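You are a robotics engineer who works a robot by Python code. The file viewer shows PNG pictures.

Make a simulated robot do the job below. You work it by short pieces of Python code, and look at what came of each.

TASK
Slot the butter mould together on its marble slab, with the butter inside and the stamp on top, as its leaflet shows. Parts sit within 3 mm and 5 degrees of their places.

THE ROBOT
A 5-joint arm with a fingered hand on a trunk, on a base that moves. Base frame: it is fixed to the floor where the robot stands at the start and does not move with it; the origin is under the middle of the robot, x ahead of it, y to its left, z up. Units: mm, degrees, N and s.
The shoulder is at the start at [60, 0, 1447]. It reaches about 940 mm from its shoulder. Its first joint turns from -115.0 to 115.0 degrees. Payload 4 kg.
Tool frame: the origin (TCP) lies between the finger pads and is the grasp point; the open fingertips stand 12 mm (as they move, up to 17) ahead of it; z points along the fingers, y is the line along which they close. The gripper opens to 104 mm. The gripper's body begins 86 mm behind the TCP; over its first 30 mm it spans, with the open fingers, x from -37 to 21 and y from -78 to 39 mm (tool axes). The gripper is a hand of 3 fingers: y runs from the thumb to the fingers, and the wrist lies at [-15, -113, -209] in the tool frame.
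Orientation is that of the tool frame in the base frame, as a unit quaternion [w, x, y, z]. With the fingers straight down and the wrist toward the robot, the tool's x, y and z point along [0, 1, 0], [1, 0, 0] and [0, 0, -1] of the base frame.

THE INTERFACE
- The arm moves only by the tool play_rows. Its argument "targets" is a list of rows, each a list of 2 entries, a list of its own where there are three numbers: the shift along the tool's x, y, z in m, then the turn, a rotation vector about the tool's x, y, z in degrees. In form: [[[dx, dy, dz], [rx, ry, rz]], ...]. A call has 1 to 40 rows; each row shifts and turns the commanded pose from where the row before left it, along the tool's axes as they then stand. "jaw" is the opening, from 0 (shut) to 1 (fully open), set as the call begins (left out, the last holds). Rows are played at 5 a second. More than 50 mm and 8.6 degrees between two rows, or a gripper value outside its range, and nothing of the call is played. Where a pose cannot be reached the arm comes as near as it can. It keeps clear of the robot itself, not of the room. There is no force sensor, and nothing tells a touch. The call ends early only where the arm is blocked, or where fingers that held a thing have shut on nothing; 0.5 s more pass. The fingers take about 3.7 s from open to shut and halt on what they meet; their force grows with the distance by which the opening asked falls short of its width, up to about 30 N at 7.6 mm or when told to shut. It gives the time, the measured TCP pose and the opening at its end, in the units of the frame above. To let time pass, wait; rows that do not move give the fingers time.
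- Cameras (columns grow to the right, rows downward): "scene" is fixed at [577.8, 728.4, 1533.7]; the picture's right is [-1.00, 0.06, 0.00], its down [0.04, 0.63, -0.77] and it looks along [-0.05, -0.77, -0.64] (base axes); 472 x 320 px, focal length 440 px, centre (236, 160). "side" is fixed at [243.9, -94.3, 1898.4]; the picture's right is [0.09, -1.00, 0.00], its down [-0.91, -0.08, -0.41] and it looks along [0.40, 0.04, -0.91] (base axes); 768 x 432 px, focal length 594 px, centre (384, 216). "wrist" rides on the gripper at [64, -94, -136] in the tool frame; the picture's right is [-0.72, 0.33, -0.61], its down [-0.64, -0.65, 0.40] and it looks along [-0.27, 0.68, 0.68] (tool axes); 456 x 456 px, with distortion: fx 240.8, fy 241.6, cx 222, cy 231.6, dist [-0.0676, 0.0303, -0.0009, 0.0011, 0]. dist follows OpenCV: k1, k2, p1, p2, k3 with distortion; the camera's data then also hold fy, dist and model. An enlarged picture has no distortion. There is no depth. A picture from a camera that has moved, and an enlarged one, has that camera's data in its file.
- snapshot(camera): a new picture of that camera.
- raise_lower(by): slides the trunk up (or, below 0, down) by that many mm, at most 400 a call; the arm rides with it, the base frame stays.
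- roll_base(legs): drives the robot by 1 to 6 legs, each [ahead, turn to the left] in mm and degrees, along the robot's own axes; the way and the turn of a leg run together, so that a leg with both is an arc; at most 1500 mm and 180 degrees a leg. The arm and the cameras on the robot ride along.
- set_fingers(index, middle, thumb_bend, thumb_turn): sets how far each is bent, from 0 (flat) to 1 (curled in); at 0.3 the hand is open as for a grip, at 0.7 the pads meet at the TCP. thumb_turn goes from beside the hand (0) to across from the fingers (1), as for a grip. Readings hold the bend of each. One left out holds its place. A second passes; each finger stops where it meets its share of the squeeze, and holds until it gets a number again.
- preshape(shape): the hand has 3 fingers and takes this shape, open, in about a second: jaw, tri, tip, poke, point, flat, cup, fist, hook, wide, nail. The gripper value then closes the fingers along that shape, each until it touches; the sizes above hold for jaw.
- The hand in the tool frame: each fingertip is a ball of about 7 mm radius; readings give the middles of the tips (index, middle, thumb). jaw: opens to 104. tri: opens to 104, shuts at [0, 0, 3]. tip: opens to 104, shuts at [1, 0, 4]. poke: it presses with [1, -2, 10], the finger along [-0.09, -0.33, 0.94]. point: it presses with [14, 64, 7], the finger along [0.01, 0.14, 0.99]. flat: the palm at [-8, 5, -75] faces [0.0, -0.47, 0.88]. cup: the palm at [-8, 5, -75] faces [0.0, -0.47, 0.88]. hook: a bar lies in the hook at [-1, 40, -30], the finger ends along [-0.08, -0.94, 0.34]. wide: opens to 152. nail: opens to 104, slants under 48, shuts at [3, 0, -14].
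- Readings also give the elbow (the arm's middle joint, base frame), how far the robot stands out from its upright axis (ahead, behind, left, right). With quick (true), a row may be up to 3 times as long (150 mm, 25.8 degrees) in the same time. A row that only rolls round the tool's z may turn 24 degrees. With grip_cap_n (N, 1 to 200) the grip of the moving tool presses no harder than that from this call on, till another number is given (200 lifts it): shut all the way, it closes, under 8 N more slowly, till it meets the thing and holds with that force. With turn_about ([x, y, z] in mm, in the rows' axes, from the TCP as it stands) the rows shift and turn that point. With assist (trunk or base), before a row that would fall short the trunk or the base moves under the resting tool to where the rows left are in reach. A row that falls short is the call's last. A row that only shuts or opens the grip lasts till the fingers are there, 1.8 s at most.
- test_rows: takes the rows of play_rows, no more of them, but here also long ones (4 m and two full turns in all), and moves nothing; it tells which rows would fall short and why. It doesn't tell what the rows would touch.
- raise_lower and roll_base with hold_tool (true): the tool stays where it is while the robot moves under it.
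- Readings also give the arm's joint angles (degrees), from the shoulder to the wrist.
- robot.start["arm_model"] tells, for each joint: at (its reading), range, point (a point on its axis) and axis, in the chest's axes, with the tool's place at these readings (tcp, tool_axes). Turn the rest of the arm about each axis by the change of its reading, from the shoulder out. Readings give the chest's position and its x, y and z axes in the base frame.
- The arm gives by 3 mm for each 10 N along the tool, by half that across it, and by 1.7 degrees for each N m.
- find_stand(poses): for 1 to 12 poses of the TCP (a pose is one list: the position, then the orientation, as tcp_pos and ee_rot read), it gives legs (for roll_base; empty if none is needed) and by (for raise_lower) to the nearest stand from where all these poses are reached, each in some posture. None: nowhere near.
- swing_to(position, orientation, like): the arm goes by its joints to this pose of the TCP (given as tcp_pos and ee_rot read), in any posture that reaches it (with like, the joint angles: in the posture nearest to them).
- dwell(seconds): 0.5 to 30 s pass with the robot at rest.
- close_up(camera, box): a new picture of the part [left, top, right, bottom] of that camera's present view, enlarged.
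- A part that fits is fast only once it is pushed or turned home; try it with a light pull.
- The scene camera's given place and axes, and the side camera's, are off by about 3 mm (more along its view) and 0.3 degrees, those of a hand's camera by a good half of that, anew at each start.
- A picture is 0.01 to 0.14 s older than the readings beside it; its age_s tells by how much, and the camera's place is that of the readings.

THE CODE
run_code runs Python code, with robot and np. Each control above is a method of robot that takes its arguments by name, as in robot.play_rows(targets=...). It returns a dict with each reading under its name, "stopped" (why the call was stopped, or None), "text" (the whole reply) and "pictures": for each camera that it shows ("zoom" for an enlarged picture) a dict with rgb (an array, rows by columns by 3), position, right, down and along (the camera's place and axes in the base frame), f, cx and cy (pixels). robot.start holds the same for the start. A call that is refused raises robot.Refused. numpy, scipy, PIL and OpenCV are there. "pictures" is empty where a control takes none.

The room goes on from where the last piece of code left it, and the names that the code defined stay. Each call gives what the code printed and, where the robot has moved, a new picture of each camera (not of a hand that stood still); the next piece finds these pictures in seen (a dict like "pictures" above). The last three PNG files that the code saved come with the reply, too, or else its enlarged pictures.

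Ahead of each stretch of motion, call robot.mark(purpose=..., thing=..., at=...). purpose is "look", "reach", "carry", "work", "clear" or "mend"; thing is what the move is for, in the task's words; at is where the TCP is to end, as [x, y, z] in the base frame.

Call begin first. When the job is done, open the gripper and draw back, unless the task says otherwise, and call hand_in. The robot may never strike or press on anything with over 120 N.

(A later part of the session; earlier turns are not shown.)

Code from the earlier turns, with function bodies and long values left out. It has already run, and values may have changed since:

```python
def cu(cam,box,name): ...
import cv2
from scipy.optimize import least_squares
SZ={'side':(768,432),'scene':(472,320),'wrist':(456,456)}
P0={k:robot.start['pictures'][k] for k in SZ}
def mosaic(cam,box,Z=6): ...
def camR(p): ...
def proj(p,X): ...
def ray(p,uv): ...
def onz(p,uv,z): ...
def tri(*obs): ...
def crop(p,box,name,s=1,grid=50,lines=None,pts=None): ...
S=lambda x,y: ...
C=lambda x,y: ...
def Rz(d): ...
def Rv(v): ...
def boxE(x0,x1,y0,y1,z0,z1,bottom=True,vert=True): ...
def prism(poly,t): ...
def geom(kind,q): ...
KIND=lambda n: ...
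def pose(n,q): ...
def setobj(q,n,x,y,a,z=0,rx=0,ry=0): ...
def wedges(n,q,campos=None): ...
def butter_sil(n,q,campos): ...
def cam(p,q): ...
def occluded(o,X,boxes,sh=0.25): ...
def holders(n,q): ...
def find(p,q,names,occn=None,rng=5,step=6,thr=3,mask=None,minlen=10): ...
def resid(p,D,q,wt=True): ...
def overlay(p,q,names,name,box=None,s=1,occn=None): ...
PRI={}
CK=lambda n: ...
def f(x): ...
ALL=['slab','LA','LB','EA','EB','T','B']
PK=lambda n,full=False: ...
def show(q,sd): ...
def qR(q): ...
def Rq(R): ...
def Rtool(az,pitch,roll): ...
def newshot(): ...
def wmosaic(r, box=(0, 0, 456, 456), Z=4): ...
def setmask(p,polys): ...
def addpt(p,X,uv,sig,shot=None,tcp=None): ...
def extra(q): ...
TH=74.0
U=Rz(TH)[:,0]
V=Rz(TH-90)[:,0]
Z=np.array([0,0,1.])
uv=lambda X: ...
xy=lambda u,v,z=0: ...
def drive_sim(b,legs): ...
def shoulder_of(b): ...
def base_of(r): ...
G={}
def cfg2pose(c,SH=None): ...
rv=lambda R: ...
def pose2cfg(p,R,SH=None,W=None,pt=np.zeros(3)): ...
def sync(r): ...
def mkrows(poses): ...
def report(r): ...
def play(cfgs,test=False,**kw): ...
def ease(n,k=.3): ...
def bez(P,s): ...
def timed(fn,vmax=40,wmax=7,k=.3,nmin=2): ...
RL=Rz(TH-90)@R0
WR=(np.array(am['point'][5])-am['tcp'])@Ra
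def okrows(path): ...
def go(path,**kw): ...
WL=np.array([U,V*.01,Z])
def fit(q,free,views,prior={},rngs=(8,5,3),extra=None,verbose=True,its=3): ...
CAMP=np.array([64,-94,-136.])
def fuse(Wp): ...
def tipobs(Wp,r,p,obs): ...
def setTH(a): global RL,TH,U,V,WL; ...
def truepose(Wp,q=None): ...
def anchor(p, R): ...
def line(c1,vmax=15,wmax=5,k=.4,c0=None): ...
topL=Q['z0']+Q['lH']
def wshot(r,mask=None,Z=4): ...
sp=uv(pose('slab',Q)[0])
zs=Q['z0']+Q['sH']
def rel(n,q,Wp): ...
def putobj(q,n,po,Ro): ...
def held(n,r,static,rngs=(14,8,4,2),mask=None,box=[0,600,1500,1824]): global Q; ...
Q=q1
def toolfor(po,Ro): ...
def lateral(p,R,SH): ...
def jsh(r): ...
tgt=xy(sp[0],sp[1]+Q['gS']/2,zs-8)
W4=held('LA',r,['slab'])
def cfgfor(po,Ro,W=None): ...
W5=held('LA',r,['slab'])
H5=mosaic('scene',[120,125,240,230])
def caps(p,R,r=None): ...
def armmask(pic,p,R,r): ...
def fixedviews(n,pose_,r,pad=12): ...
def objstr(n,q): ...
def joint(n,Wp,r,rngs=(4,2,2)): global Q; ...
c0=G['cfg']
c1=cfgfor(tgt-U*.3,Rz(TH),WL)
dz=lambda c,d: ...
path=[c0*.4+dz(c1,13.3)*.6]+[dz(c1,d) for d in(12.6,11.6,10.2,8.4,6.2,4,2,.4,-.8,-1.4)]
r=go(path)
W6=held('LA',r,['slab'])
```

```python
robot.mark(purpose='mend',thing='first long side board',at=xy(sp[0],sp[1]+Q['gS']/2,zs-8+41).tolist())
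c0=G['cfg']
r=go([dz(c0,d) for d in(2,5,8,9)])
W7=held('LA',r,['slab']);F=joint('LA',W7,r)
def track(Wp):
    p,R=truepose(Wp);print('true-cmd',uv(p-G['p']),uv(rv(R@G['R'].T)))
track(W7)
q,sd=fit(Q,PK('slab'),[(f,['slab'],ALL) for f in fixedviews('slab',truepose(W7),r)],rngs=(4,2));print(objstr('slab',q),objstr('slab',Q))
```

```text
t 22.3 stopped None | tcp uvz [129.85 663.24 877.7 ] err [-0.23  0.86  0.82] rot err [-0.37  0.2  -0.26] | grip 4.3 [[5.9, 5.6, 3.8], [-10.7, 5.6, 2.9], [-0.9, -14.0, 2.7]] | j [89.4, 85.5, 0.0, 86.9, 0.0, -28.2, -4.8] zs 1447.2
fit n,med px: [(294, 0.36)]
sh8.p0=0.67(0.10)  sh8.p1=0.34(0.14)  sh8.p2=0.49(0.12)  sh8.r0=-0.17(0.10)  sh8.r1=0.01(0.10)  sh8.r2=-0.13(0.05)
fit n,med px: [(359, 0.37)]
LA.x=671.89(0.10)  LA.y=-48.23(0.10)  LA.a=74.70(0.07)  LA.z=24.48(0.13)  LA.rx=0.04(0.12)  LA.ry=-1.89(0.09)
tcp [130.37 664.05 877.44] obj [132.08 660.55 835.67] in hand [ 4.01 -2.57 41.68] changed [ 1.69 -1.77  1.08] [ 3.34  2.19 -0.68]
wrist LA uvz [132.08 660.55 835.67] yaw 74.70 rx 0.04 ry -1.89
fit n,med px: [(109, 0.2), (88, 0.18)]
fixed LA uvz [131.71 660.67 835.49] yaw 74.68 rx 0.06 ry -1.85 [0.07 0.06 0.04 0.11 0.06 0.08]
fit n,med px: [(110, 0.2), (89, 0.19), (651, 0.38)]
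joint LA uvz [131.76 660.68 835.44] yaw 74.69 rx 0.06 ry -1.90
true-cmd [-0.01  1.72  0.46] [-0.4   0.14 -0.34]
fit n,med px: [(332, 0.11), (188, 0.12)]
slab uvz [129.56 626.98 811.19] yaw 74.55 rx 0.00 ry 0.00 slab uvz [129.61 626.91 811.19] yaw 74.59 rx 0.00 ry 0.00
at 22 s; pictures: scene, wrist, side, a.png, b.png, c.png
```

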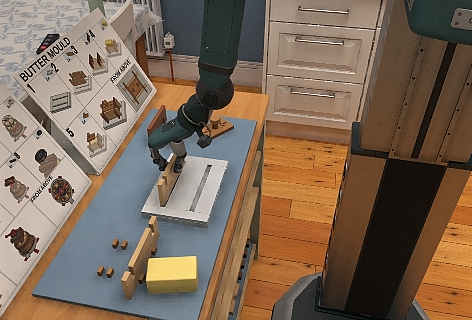

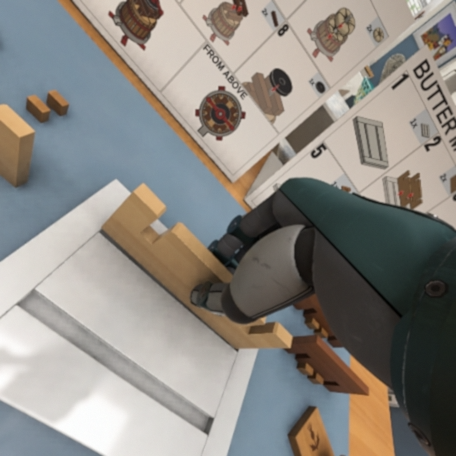

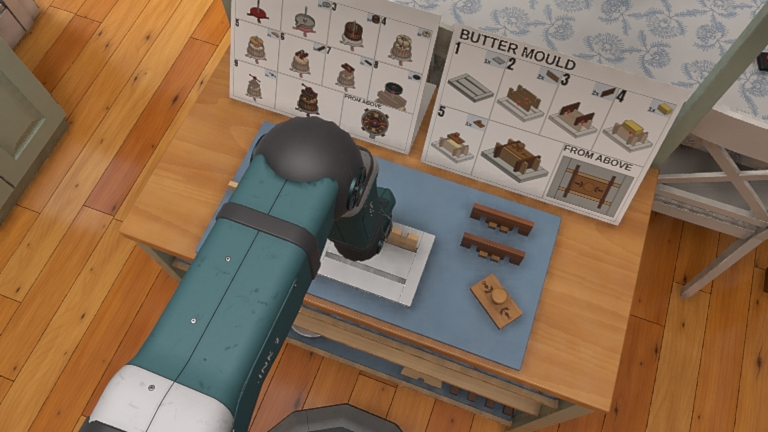

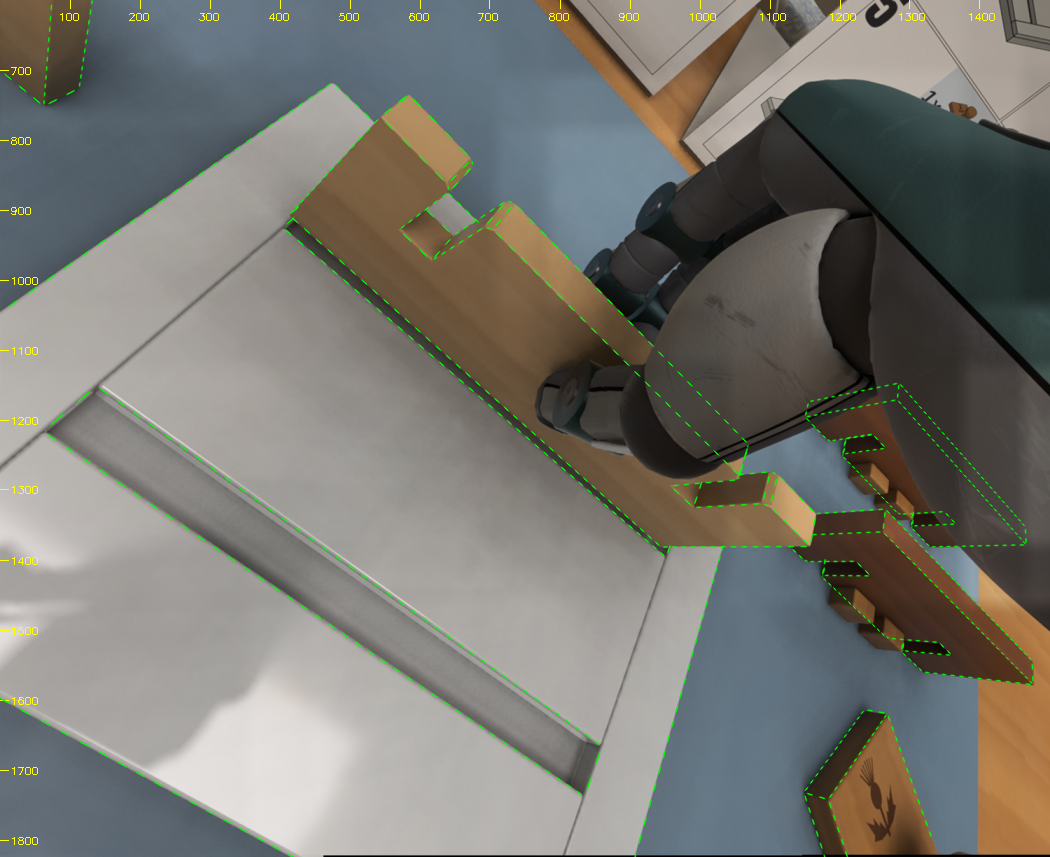

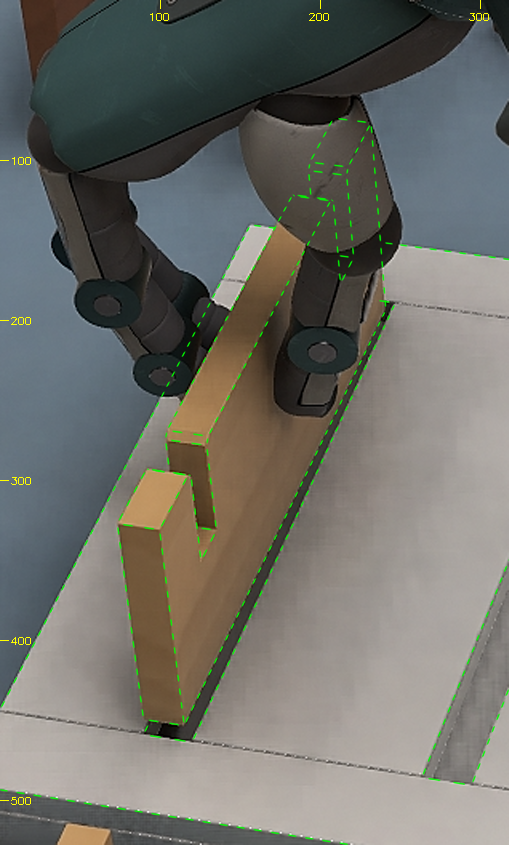

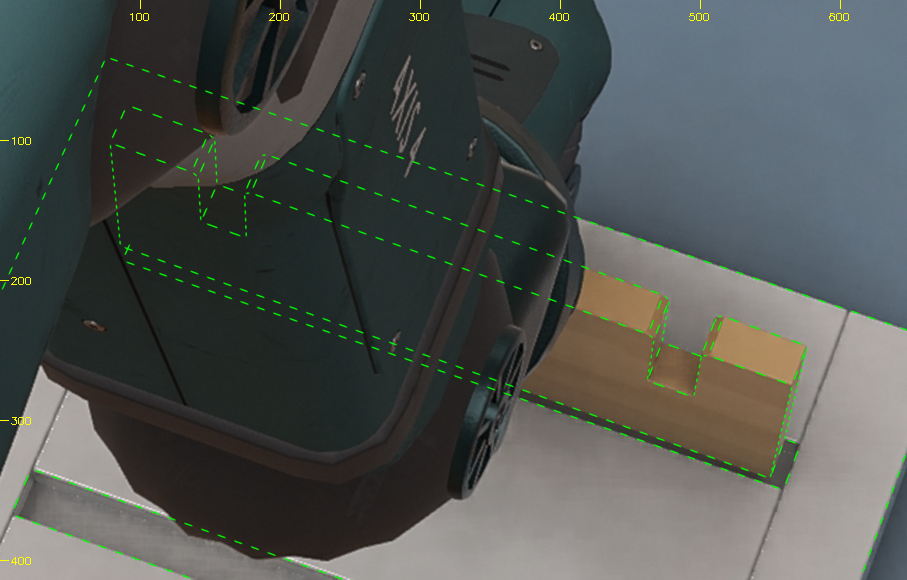

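```python
def shift(c,d):
    # same pitch and roll, TCP shifted by d (u,v,z)
    p=cfg2pose(c)[0]+xy(*d);s=least_squares(lambda x:cfg2pose(np.r_[x,c[3:]])[0]-p,c[:3]);return np.r_[s.x,c[3:]]
def quick(n,r,pics=True):
    global Q
    p,R=np.array(r['tcp_pos']),qR(r['ee_rot']);import io,contextlib
    with contextlib.redirect_stdout(io.StringIO()) as o:
        Wp=held(n,r,G['static']);F=joint(n,Wp,r)
    print('\n'.join(o.getvalue().splitlines()[-5:]));track(Wp);print('in hand',G['rel'][0]);return Wp
c0=G['cfg']
r=go([shift(c0,d) for d in[(-.4,-.2,-.6),(-1.1,-.3,-1.8),(-1.6,-.3,-3),(-1.8,-.3,-4)]])
W8=quick('LA',r)
```

```text
t 23.3 stopped None | tcp uvz [128.6  664.73 872.3 ] err [ 0.32  2.65 -0.58] rot err [-0.33 -0.05 -0.07] | grip 4.3 [[5.9, 5.6, 3.8], [-10.7, 5.6, 2.9], [-0.9, -14.0, 2.7]] | j [89.6, 86.2, 0.0, 86.2, 0.0, -28.2, -4.9] zs 1447.3
wrist LA uvz [130.56 659.99 831.65] yaw 74.82 rx 0.26 ry -2.14
fit n,med px: [(107, 0.24), (83, 0.19)]
fixed LA uvz [130.21 660.21 831.37] yaw 74.61 rx 0.35 ry -1.90 [0.08 0.06 0.04 0.12 0.07 0.08]
fit n,med px: [(106, 0.22), (81, 0.21), (646, 0.36)]
joint LA uvz [130.25 660.21 831.31] yaw 74.63 rx 0.37 ry -1.95
true-cmd [0.16 1.64 0.3 ] [-0.29 -0.04 -0.11]
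in hand [ 4.17 -2.48 41.78]
at 23 s; pictures: scene, wrist, side, a.png, b.png, c.png
```

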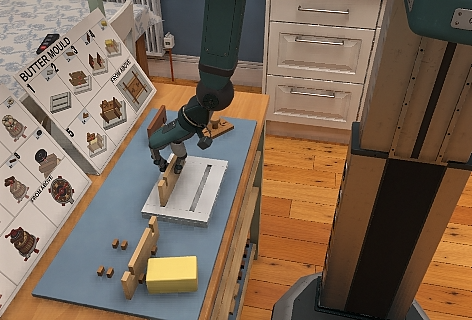

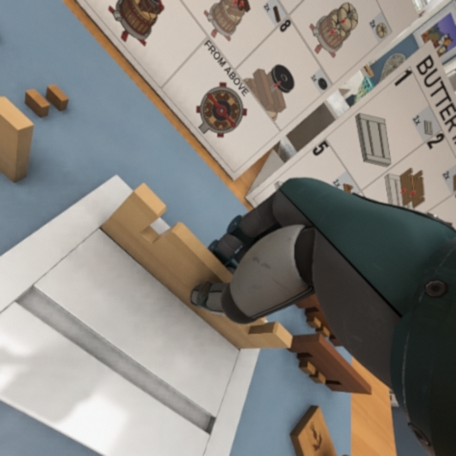

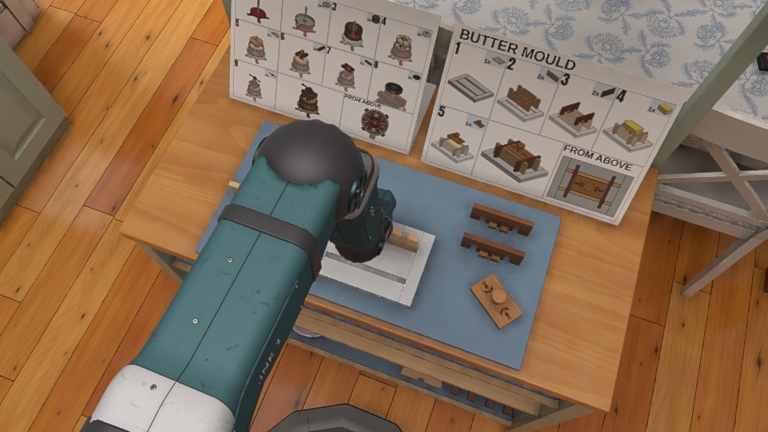

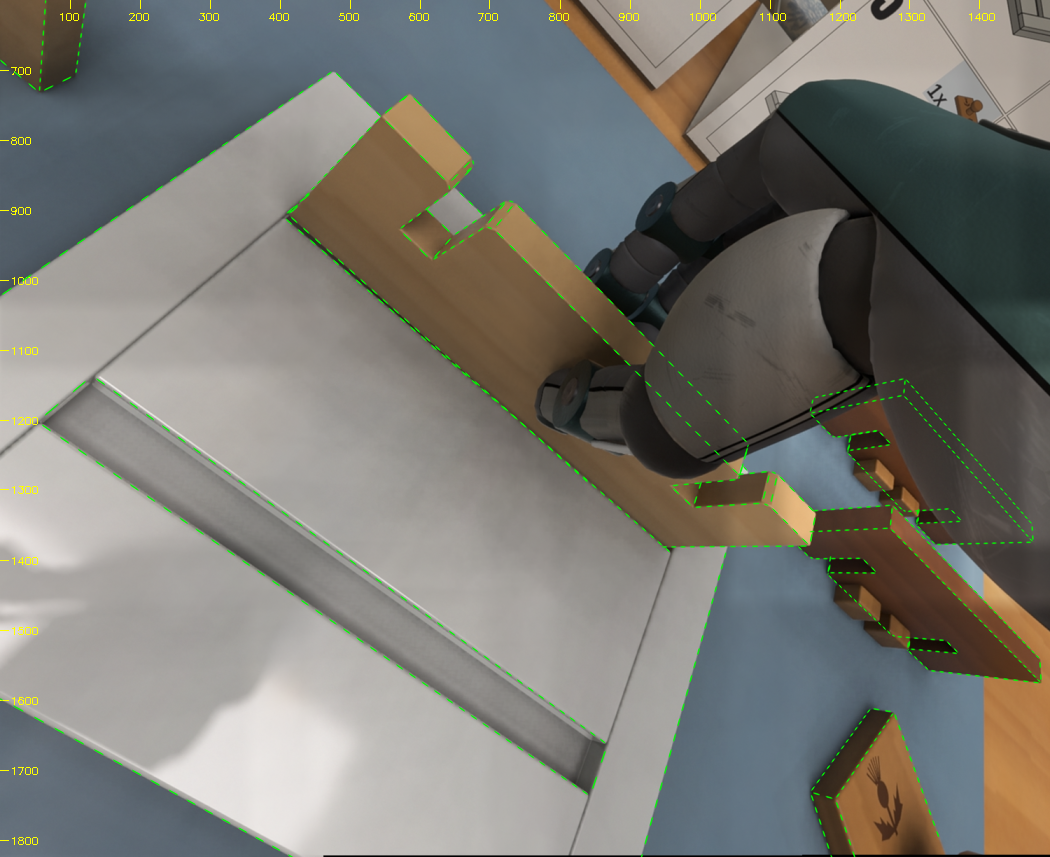

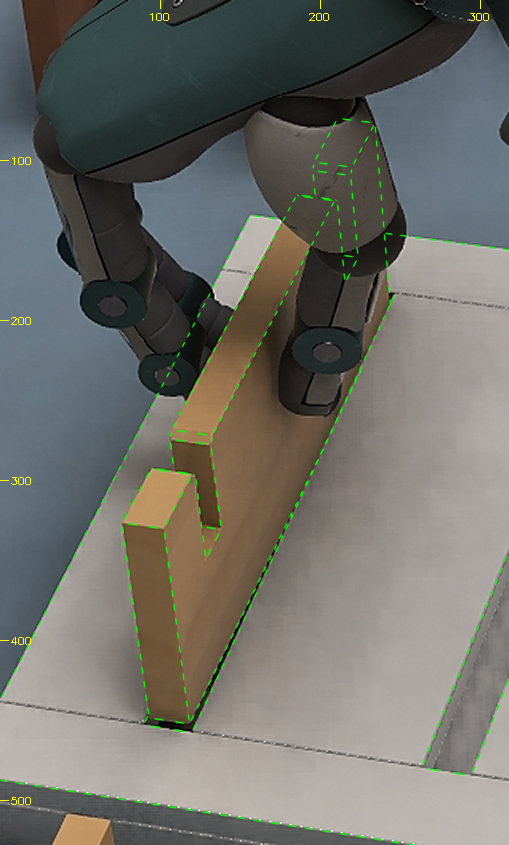

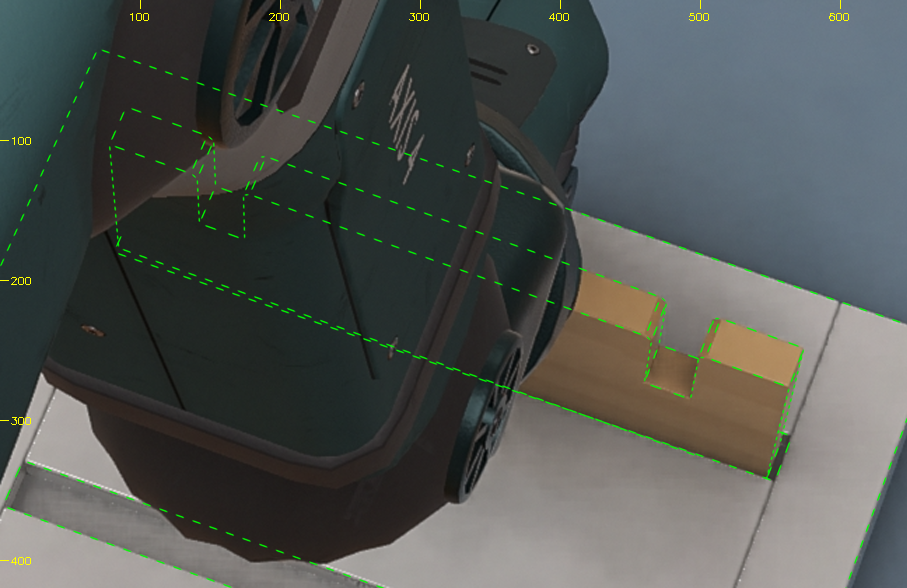

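```python
robot.mark(purpose='carry',thing='first long side board',at=xy(sp[0],sp[1]+Q['gS']/2+3,zs-8+41).tolist())
c0=G['cfg']
r=go([shift(c0,d) for d in[(-.3,0,-.8),(-.5,0,-2.4),(-.5,0,-4.3),(.1,0,-6.1),(.6,0,-7.4),(.7,0,-8)]])
W9=quick('LA',r)
```

```text
t 24.6 stopped None | tcp uvz [127.5  665.24 866.1 ] err [-1.48  3.16  1.22] rot err [-0.47  0.14 -0.14] | grip 4.3 [[5.9, 5.6, 3.8], [-10.7, 5.6, 2.9], [-0.9, -14.0, 2.7]] | j [89.6, 87.3, 0.0, 84.9, 0.0, -28.1, -5.0] zs 1447.3
wrist LA uvz [128.85 660.38 825.31] yaw 74.93 rx 0.39 ry -0.15
fit n,med px: [(81, 0.22), (68, 0.27)]
fixed LA uvz [128.55 660.3  825.26] yaw 74.68 rx 0.67 ry 0.18 [0.11 0.09 0.05 0.13 0.12 0.1 ]
fit n,med px: [(81, 0.19), (70, 0.31), (612, 0.35)]
joint LA uvz [128.68 660.42 825.07] yaw 74.75 rx 0.60 ry 0.03
true-cmd [-0.5   2.15  1.93] [-0.43  0.14 -0.31]
in hand [ 2.44 -2.98 41.74]
at 25 s; pictures: scene, wrist, side, a.png, b.png, c.png
```

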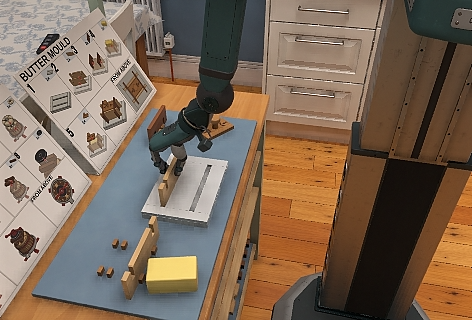

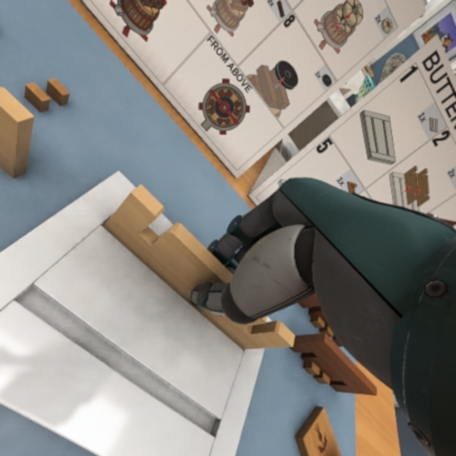

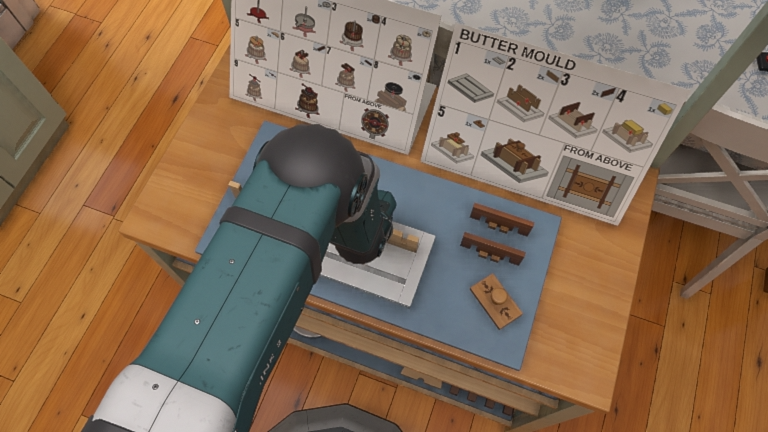

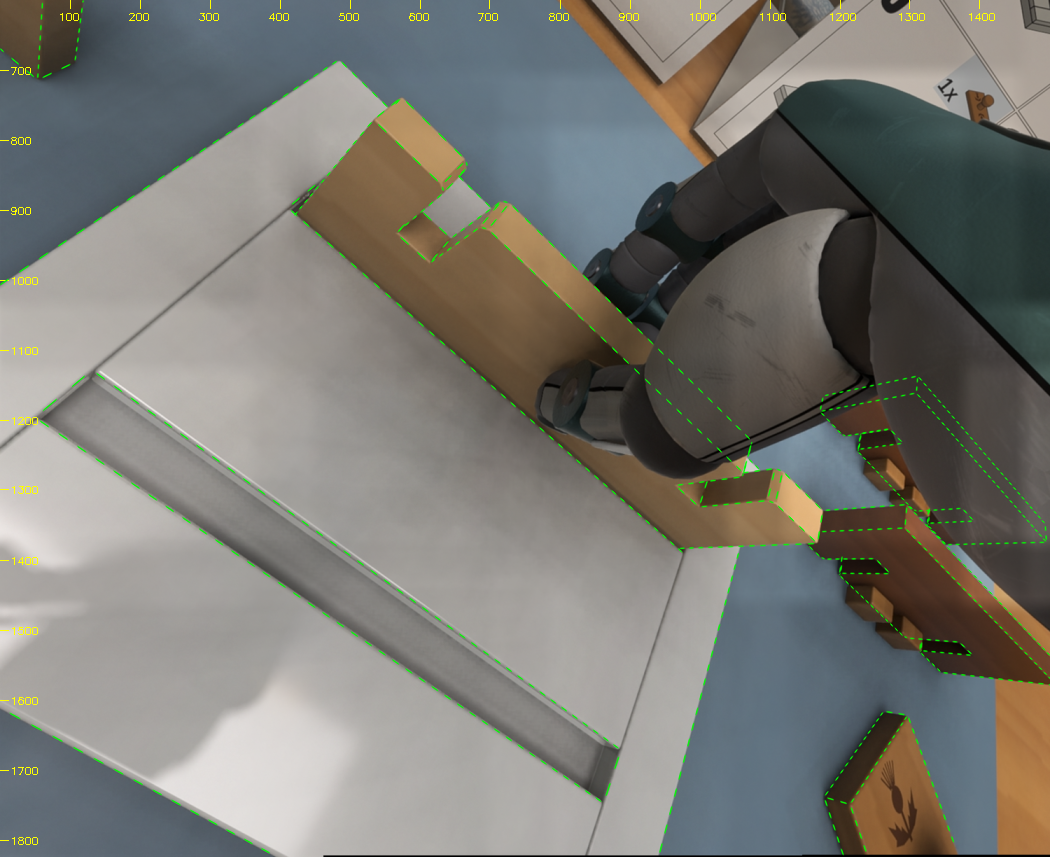

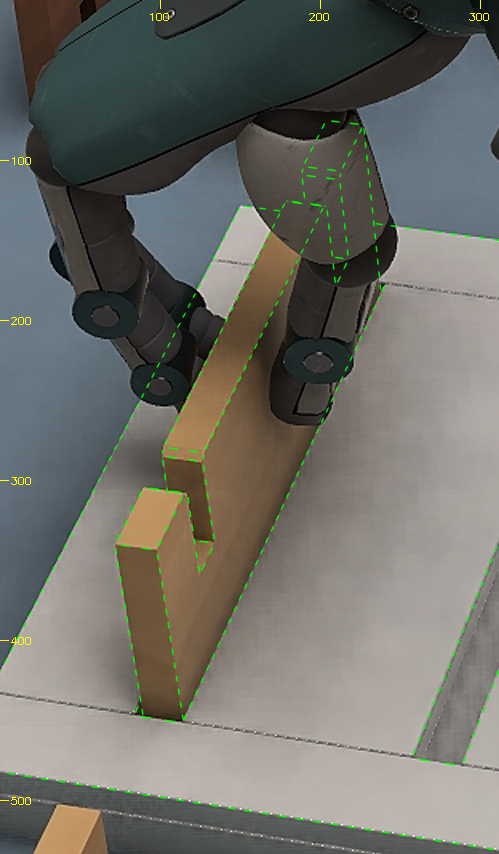

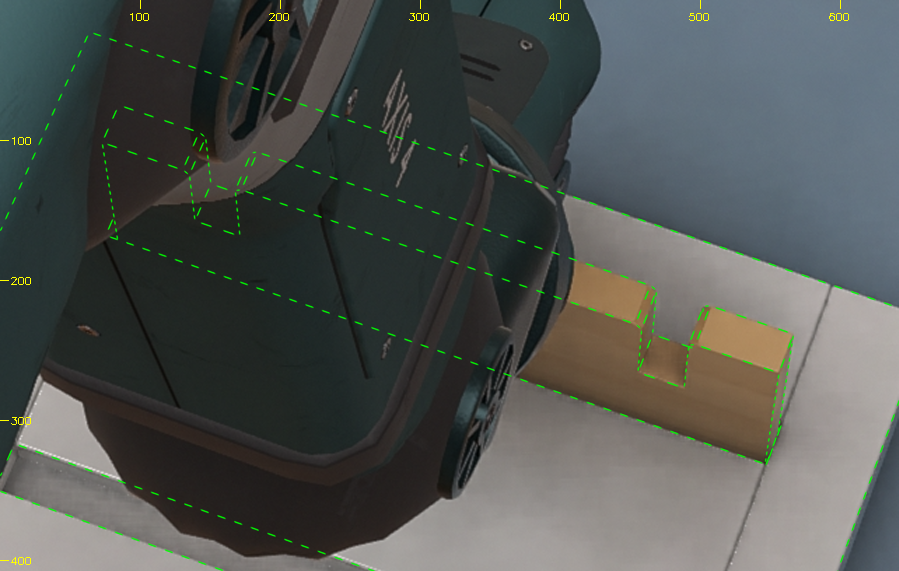

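```python
c0=G['cfg'];lb=uv(pose('LB',Q)[0]);print(lb)
up=xy(uv(G['p'])[0],lb[1]+.5,topL+42)
robot.mark(purpose='clear',thing='first long side board',at=up.tolist())
c1=pose2cfg(up,RL,W=WL);c1[3]=143.2;c1[4]=0;c1=shift(c1,uv(up-cfg2pose(c1)[0]));print(c0,c1)
cs=dz(c0,1.2)
path=[dz(c0,.8),cs,cs]+timed(lambda s:bez([cs,dz(c0,30),dz(c0,46),c1],s),16,4,.4)
r=go(path,jaw=0.33)
g=xy(lb[0],lb[1]+1.5,topL-16)
robot.mark(purpose='reach',thing='second long side board',at=g.tolist())
b=base_of(r)
def f(x):
    e=drive_sim(b,[x]);return [lateral(g,RL,shoulder_of(e))[0]-1,e[2]-TH]
s=least_squares(f,[200.,0]);print(s.x,uv(drive_sim(b,[s.x])))
r=robot.roll_base(legs=[s.x.tolist()]);print(r['text']);sync(r)
HMO=[(800,980),(960,790),(1150,695),(1824,880),(1824,1824),(1630,1824),(1550,1570),(1380,1440),(1230,1240),(1000,1370),(900,1360),(760,1335),(715,1270),(740,1160),(890,1150),(900,1110)]
W10=wshot(r,HMO)
Q,sd=fit(Q,CK(W10['shot']),[(W10,['LB','B','slab'],ALL)],PRI,rngs=(12,6,3,2));show(Q,sd);track(W10)
F=fixedviews('LA',truepose(W10),r);Q,sd=fit(Q,PK('LA',1),[(f,['LA'],ALL) for f in F],rngs=(5,3,2));print(objstr('LA',Q))
```

```text
[354.44 651.81 811.19]
[ -16.07  426.69 1077.6   144.46   -5.01] [ -16.43  411.24 1122.2   143.2     0.  ]
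t 27.5 stopped None | tcp uvz [128.76 652.86 911.9 ] err [-0.22  0.55 -0.69] rot err [-0.38 -0.14  0.01] | grip 34.9 [[5.8, 24.3, 3.4], [-11.1, 24.2, 3.1], [0.1, -24.6, 2.9]] | j [89.9, 79.5, 0.0, 95.3, 0.0, -31.9, -0.1] zs 1447.3
[216.29   1.19] [278.33 129.53  74.59]
clock: 29.2
tcp_pos: [724.5, 166.0, 913.2]
ee_rot: [0.0, 0.795, 0.606, 0.0]
grip_width: 34.9
shape: jaw
bend: [0.57, 0.57, 0.57, 1.0]
fingertips: [[5.8, 24.3, 3.4], [-11.1, 24.2, 3.1], [0.1, -24.6, 2.9]]
joint angles: [90.0, 79.5, 0.0, 95.3, 0.0, -31.9, -0.1]
elbow: [545.2, 201.8, 1474.2]
trunk travel left (down, up): [-960.0, 30.0]
robot x, y, heading: [203.3, 233.4, 74.5]
stands out: [286.0, 286.0, 326.0, 585.0]
chest position: [200.2, 231.4, 1445.6]
chest axes: [[0.2666, 0.9638, 0.0014], [-0.9638, 0.2666, 0.0001], [-0.0003, -0.0014, 1.0]]
fit n,med px: [(698, 0.26)]
sh11.p0=-0.22(0.12)  sh11.p1=-0.38(0.05)  sh11.p2=0.73(0.11)  sh11.r0=-0.01(0.03)  sh11.r1=0.05(0.08)  sh11.r2=-0.06(0.02)
true-cmd [-0.73 -0.25 -0.27] [ 0.05  0.01 -0.04]
fit n,med px: [None, (238, 0.13)]
LA uvz [128.67 660.15 825.45] yaw 74.82 rx -0.02 ry 0.06
at 29 s; pictures: scene, wrist, side, 423_zoom.png, 424_zoom.png, 425_zoom.png
```

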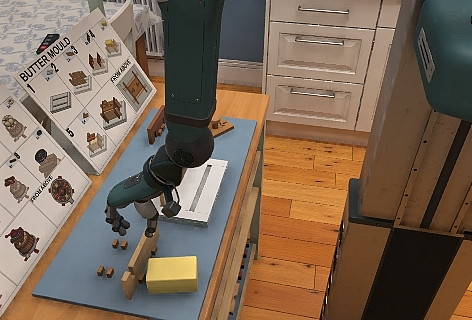

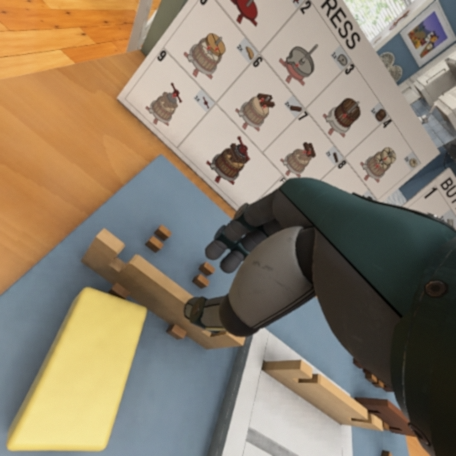

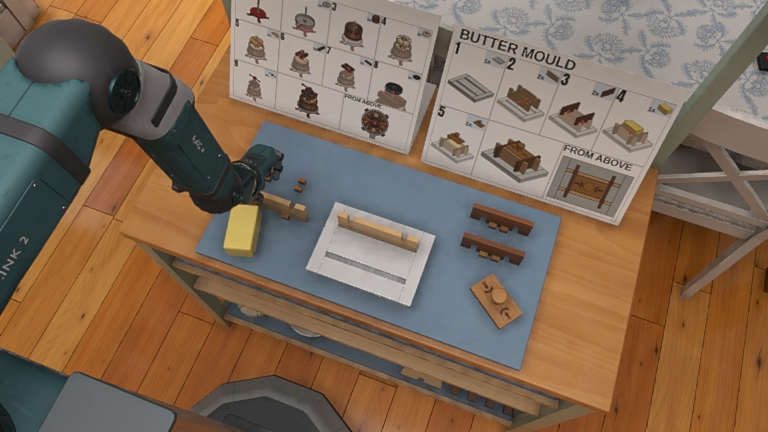

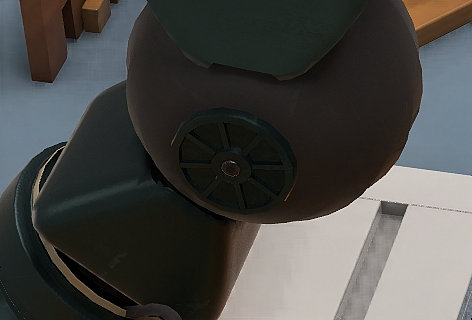

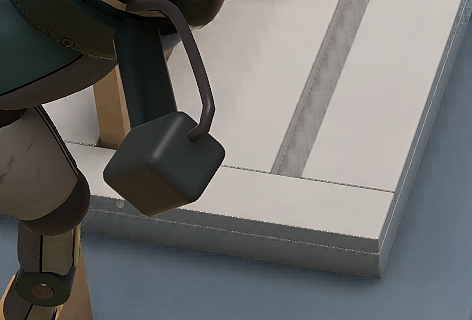

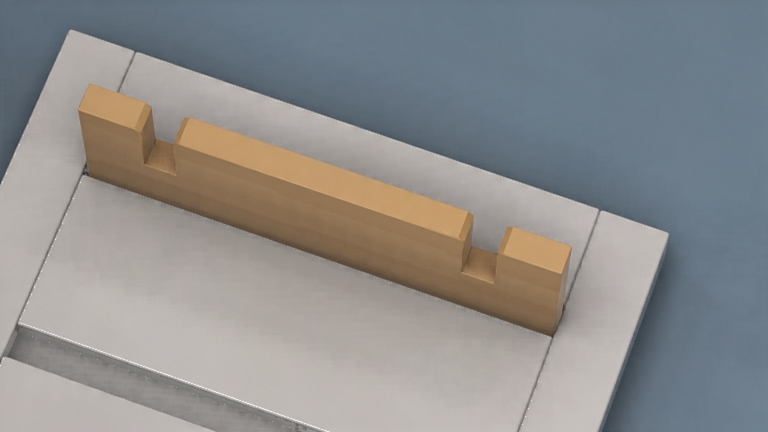

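```python
anchor(*truepose(W10))
g=xy(lb[0]-2,lb[1]+1.2,topL-14)
c1=pose2cfg(g,RL,W=WL);c0=G['cfg'];p1,R1=cfg2pose(c1)
def dist_to(n,X,q=None):
    q=q or Q;p,R=pose(n,q);x=(np.atleast_2d(X)-p)@R;B=geom(KIND(n),q)[1]
    return np.min([np.linalg.norm(np.maximum(np.maximum(b[0::2]-x,x-b[1::2]),0),axis=1) for b in B],0)
print(c0,c1,'thumb-butter',dist_to('B',p1+R1@[0,-20,3]))
r=go(timed(lambda s:bez([c0,dz(c1,35),c1],s),14,5,.4),jaw=0.24)
r=play([G['cfg']]*2,jaw=0,grip_cap_n=12)
assert 2<r['grip_width']<11
ZG=825.2
tgt=xy(129.1,sp[1]-Q['gS']/2,ZG)
robot.mark(purpose='carry',thing='second long side board',at=(tgt+Z*45).tolist())
G['rel']=(R1.T@(pose('LB',Q)[0]-p1),R1.T@Rz(TH-2))
r=go(line(dz(G['cfg'],42),12))
W11=held('LB',r,['B','slab','LA']);track(W11)
```

```text
anchor [351.87 654.07 912.93] shoulder shift -0.5
[ -15.46  408.03 1122.24  143.05   -0.04] [ -15.4   406.79 1065.8   143.      0.02] thumb-butter [13.22]
t 30.7 stopped None | tcp uvz [352.78 654.99 856.2 ] err [ 0.34  1.99 -0.39] rot err [ 0.16 -0.03  0.05] | grip 24.5 [[5.7, 19.9, 4.1], [-10.2, 19.8, 2.1], [0.2, -19.8, 2.6]] | j [89.9, 88.9, 0.0, 85.9, 0.0, -31.8, -0.1] zs 1446.5
t 32.9 stopped None | tcp uvz [353.19 654.98 856.1 ] err [ 0.75  1.98 -0.49] rot err [-0.   -0.01  0.05] | grip 4.2 [[5.6, 7.8, 4.2], [-9.5, 7.6, 3.4], [-0.5, -12.6, 2.9]] | j [89.8, 89.0, 0.0, 85.9, 0.0, -31.9, -0.1] zs 1446.5
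t 34.2 stopped None | tcp uvz [353.49 653.04 898.  ] err [ 1.05  0.03 -0.59] rot err [-0.   -0.01  0.05] | grip 4.2 [[5.6, 7.8, 4.2], [-9.5, 7.6, 3.4], [-0.5, -12.6, 2.9]] | j [89.8, 81.8, 0.0, 93.5, 0.0, -32.4, 0.0] zs 1446.5
fit n,med px: [(709, 0.26)]
sh12.p0=-0.56(0.08)  sh12.p1=0.58(0.06)  sh12.p2=0.37(0.13)  sh12.r0=-0.05(0.03)  sh12.r1=-0.01(0.07)  sh12.r2=-0.08(0.02)
fit n,med px: [(336, 0.32)]
LB.x=722.08(0.11)  LB.y=170.99(0.10)  LB.a=75.42(0.07)  LB.z=43.00(0.14)  LB.rx=0.36(0.12)  LB.ry=-2.45(0.09)
tcp [353.94 651.96 898.52] obj [356.76 650.66 854.19] in hand [ 2.85 -1.33 44.33] changed [ 0.86 -0.13 -1.07] [ 0.36  2.5  -2.87]
true-cmd [ 1.5  -1.05 -0.07] [-0.02 -0.05 -0.04]
at 34 s; pictures: scene, wrist, side, a.png
```

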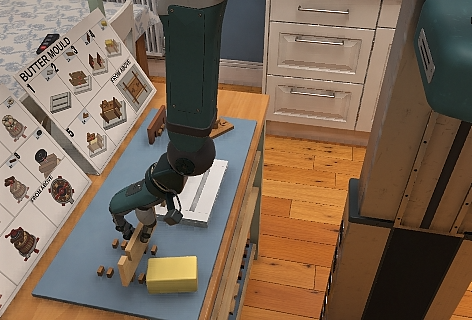

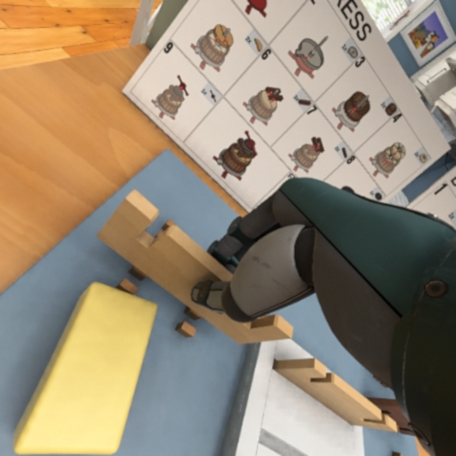

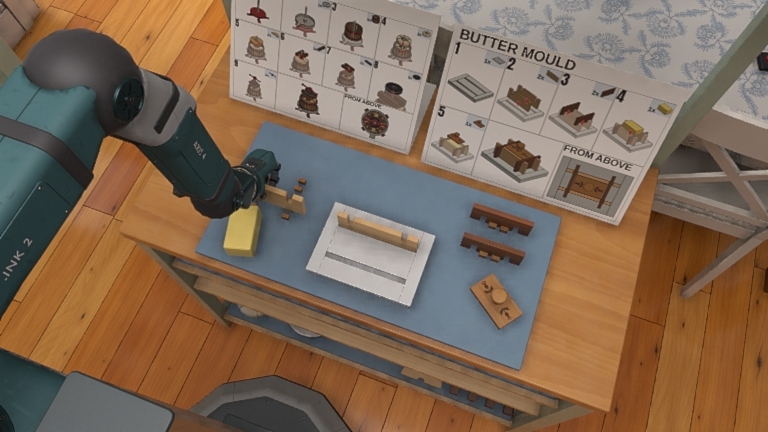

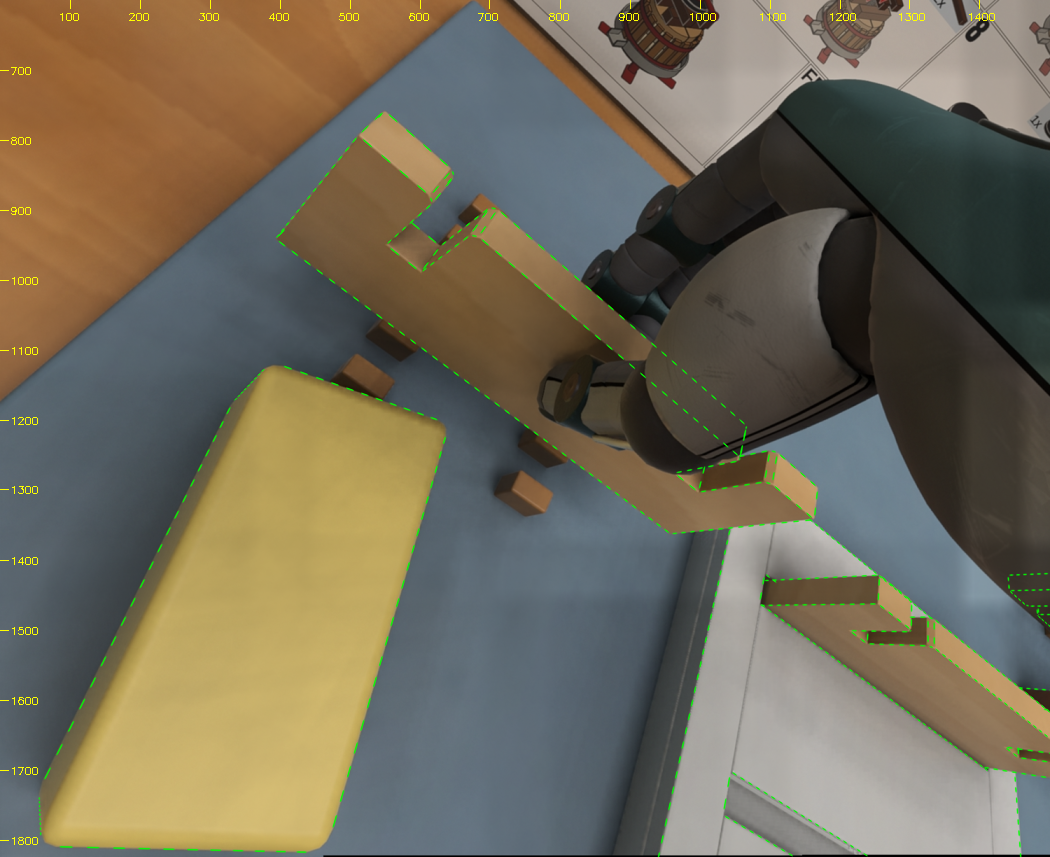

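```python
anchor(*truepose(W11))
Ro=Rz(TH)@Rv([0,-1.3,0])
pt,Rt_=toolfor(tgt+U*.8,Ro);b=base_of(r);off=lateral(*truepose(W11),shoulder_of(b))[0];print(off)
def f(x):
    e=drive_sim(b,[[x[0],0]]);return lateral(pt,Rt_,shoulder_of(e))[0]-off
s=least_squares(f,[-200.]);SHn=G['SH']+shoulder_of(drive_sim(b,[[s.x[0],0]]))-shoulder_of(b);print(s.x)
c1=pose2cfg(pt+Z*(874-ZG),Rt_,SH=SHn);c0=G['cfg'];print(c0,c1)
path=timed(lambda t:bez([c0,dz(c0,26),c1],t),20,4,.4)
def objpts(n,c,step=4):
    p,R=cfg2pose(c);E=geom(KIND(n),Q)[0];P=np.vstack([np.linspace(e[0],e[1],int(np.linalg.norm(e[1]-e[0])/step)+2) for e in E]);return (P@G['rel'][1].T+G['rel'][0])@R.T+p
cl=[dist_to('B',objpts('LB',c)).min() for c in path];print(np.round(cl,1));assert min(cl)>10
r=go(path)
r=robot.roll_base(legs=[[float(s.x[0]),0]]);sync(r);report(r)
G['static']=['slab','LA']
W12=quick('LB',r)
anchor(*truepose(W12))
c0=G['cfg'];c1=cfgfor(tgt+U*.8-V*.7+Z*(zs+4.5-ZG),Ro,WL)
r=go(timed(lambda t:bez([c0,dz(c1,25),dz(c1,15),c1],t),12,4,.5))
W13=quick('LB',r);print(uv(tgt))
```

```text
anchor [353.94 651.96 898.52] shoulder shift 2.5
1.1746737470676483
[-206.07]
[ -15.5   405.64 1107.7   142.98   -0.07] [ -17.84  347.22 1127.07  142.58   -1.95]
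[13.1 16.1 20.4 21.2 20.5 20. ]
t 35.7 stopped None | tcp uvz [333.22 596.07 917.3 ] err [-0.8   1.34 -1.08] rot err [-0.01  0.01  0.35] | grip 4.2 [[5.6, 7.8, 4.2], [-9.5, 7.6, 3.4], [-0.5, -12.6, 2.9]] | j [92.1, 77.7, 0.0, 106.7, 0.0, -42.0, -2.0] zs 1446.5
t 37.4 stopped None | tcp uvz [129.33 595.86 916.6 ] err [0. 0. 0.] rot err [ 0.   -0.04 -0.03] | grip 4.2 [[5.6, 7.8, 4.2], [-9.5, 7.6, 3.4], [-0.5, -12.6, 2.9]] | j [92.1, 77.6, 0.0, 106.8, 0.0, -41.9, -2.1] zs 1445.6
wrist LB uvz [130.98 594.02 873.08] yaw 75.09 rx 0.04 ry -1.31
fit n,med px: [(112, 0.21), (100, 0.16)]
fixed LB uvz [130.76 594.13 872.56] yaw 74.85 rx 0.24 ry -1.04 [0.06 0.06 0.03 0.1  0.06 0.07]
fit n,med px: [(112, 0.19), (100, 0.19), (744, 0.4)]
joint LB uvz [130.77 594.14 872.58] yaw 74.86 rx 0.22 ry -1.05
true-cmd [-0.38 -0.53  0.85] [ 0.06 -0.05 -0.01]
in hand [ 2.94 -1.44 44.8 ]
anchor [128.95 595.33 917.45] shoulder shift 0.3
cfg [ -17.78  346.1  1090.2   142.46   -2.2 ] residual turn uvz [ 0.   -0.16 -0.  ]
t 39.5 stopped None | tcp uvz [126.6  594.64 879.7 ] err [-1.39  0.9  -2.02] rot err [-0.24  0.05  0.1 ] | grip 4.3 [[5.6, 7.8, 4.2], [-9.5, 7.6, 3.4], [0.7, -12.6, 3.2]] | j [92.3, 84.0, 0.0, 101.2, 0.0, -43.0, -2.1] zs 1447.3
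wrist LB uvz [128.47 592.67 836.32] yaw 74.23 rx -0.04 ry -1.29
fit n,med px: [(113, 0.24), (96, 0.3)]
fixed LB uvz [128.25 592.7  835.99] yaw 73.89 rx 0.09 ry -0.92 [0.07 0.06 0.03 0.11 0.07 0.07]
fit n,med px: [(113, 0.2), (96, 0.31), (738, 0.41)]
joint LB uvz [128.3  592.73 835.95] yaw 73.92 rx 0.07 ry -0.96
true-cmd [-1.78  0.02 -0.84] [-0.27  0.05 -0.06]
in hand [ 3.07 -1.66 44.85]
[129.1  593.42 825.2 ]
at 40 s; pictures: scene, wrist, side, a.png, b.png, c.png
```

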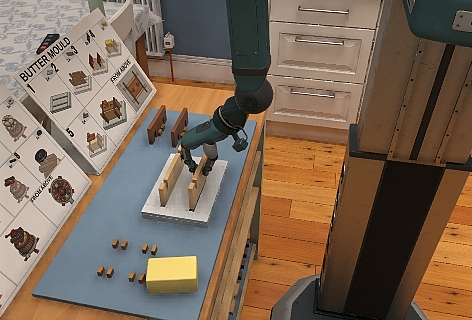

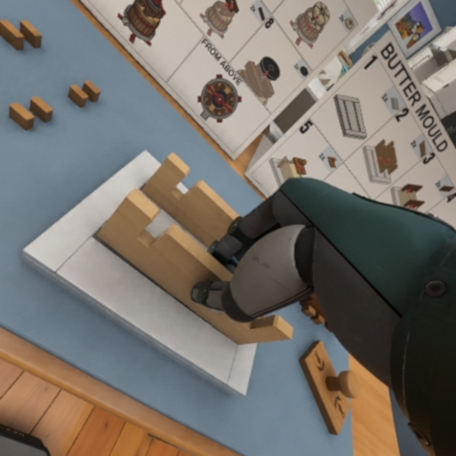

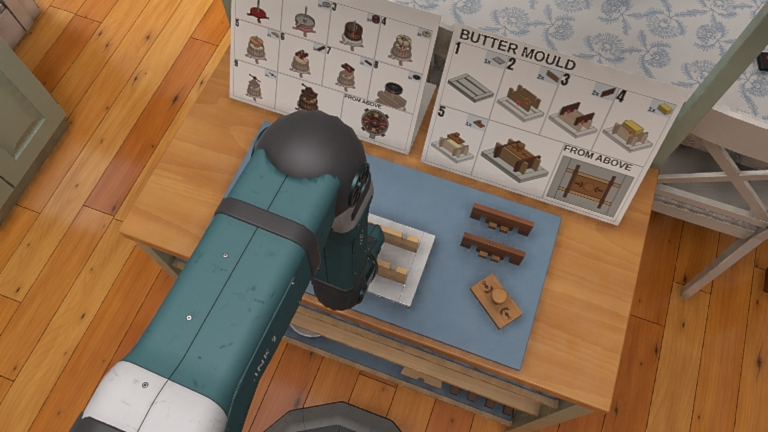

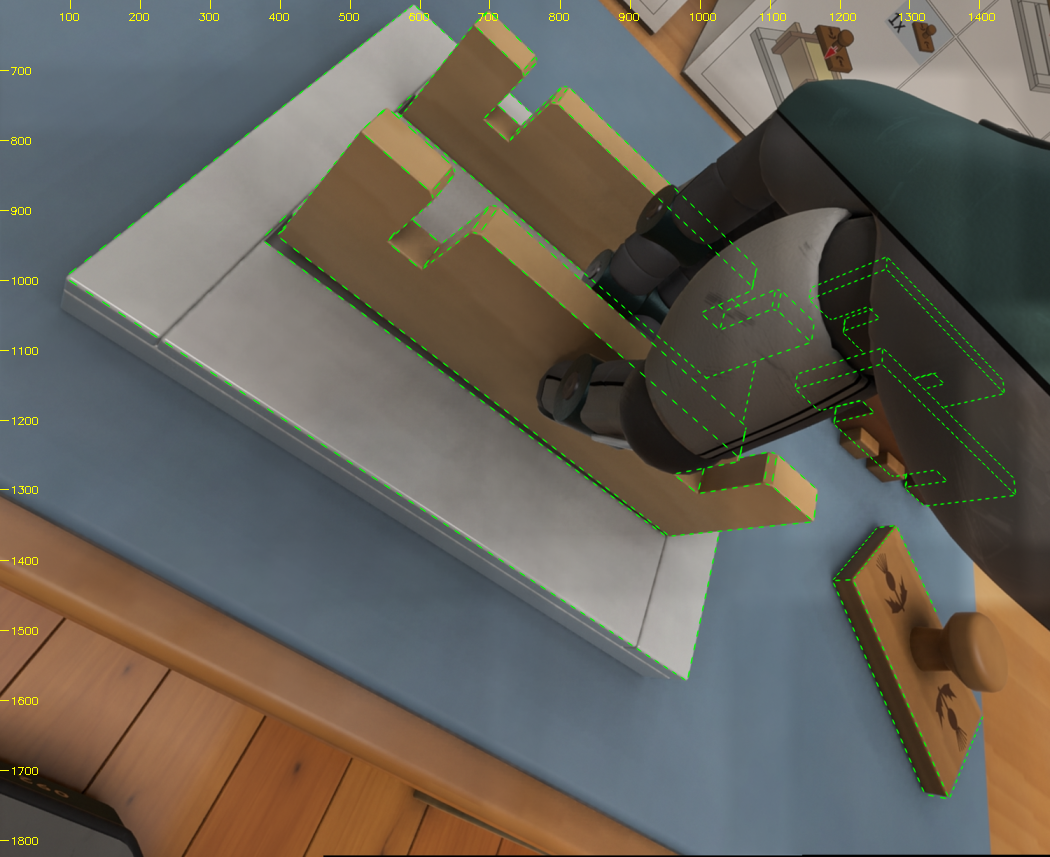

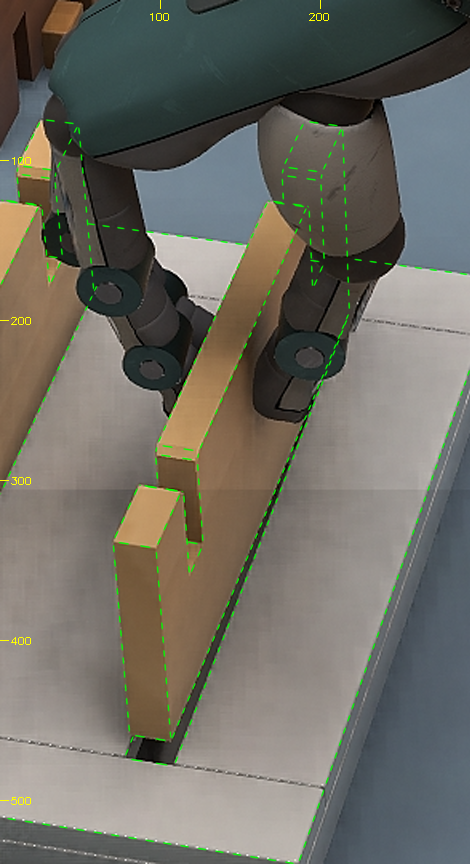

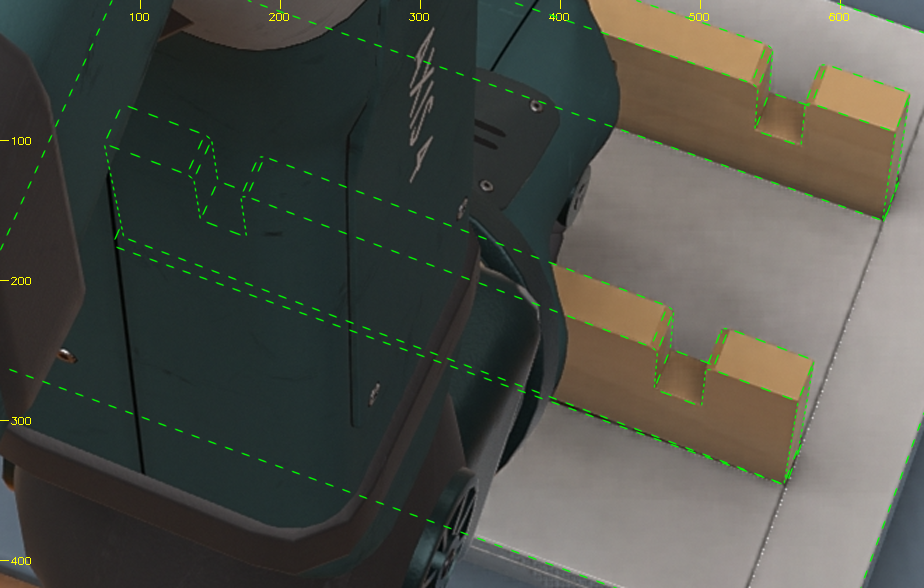

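```python
anchor(*truepose(W13))
c0=G['cfg'];c1=cfgfor(tgt+U*.9+Z*(zs+2-ZG),Ro,WL)
low=objpts('LB',c1)[:,2].min();c1=dz(c1,zs+.9-low)
r=go([c0+(c1-c0)*t for t in(.4,.8,1)])
W14=quick('LB',r);print(uv(tgt))
```

```text
anchor [126.22 593.76 880.88] shoulder shift -2.0
cfg [ -17.47  345.66 1087.13  142.12   -2.58] residual turn uvz [ 0.   -0.64 -0.  ]
t 40.5 stopped None | tcp uvz [127.8  594.83 879.6 ] err [-0.38  0.42  0.48] rot err [0.02 0.22 0.06] | grip 4.3 [[5.6, 7.8, 4.2], [-9.5, 7.6, 3.4], [0.7, -12.6, 3.2]] | j [92.0, 84.1, 0.0, 100.9, 0.0, -42.8, -2.3] zs 1447.3
wrist LB uvz [130.41 593.34 835.31] yaw 74.62 rx 0.03 ry -1.18
fit n,med px: [(112, 0.22), (96, 0.21)]
fixed LB uvz [130.05 593.42 834.99] yaw 74.28 rx 0.15 ry -0.69 [0.06 0.06 0.03 0.11 0.06 0.07]
fit n,med px: [(112, 0.23), (96, 0.25), (733, 0.43)]
joint LB uvz [130.14 593.47 834.86] yaw 74.32 rx 0.14 ry -0.79
true-cmd [0.61 0.78 0.87] [0.03 0.15 0.08]
in hand [ 2.48 -2.37 45.05]
[129.1  593.42 825.2 ]
at 41 s; pictures: scene, wrist, side, a.png, b.png, c.png
```

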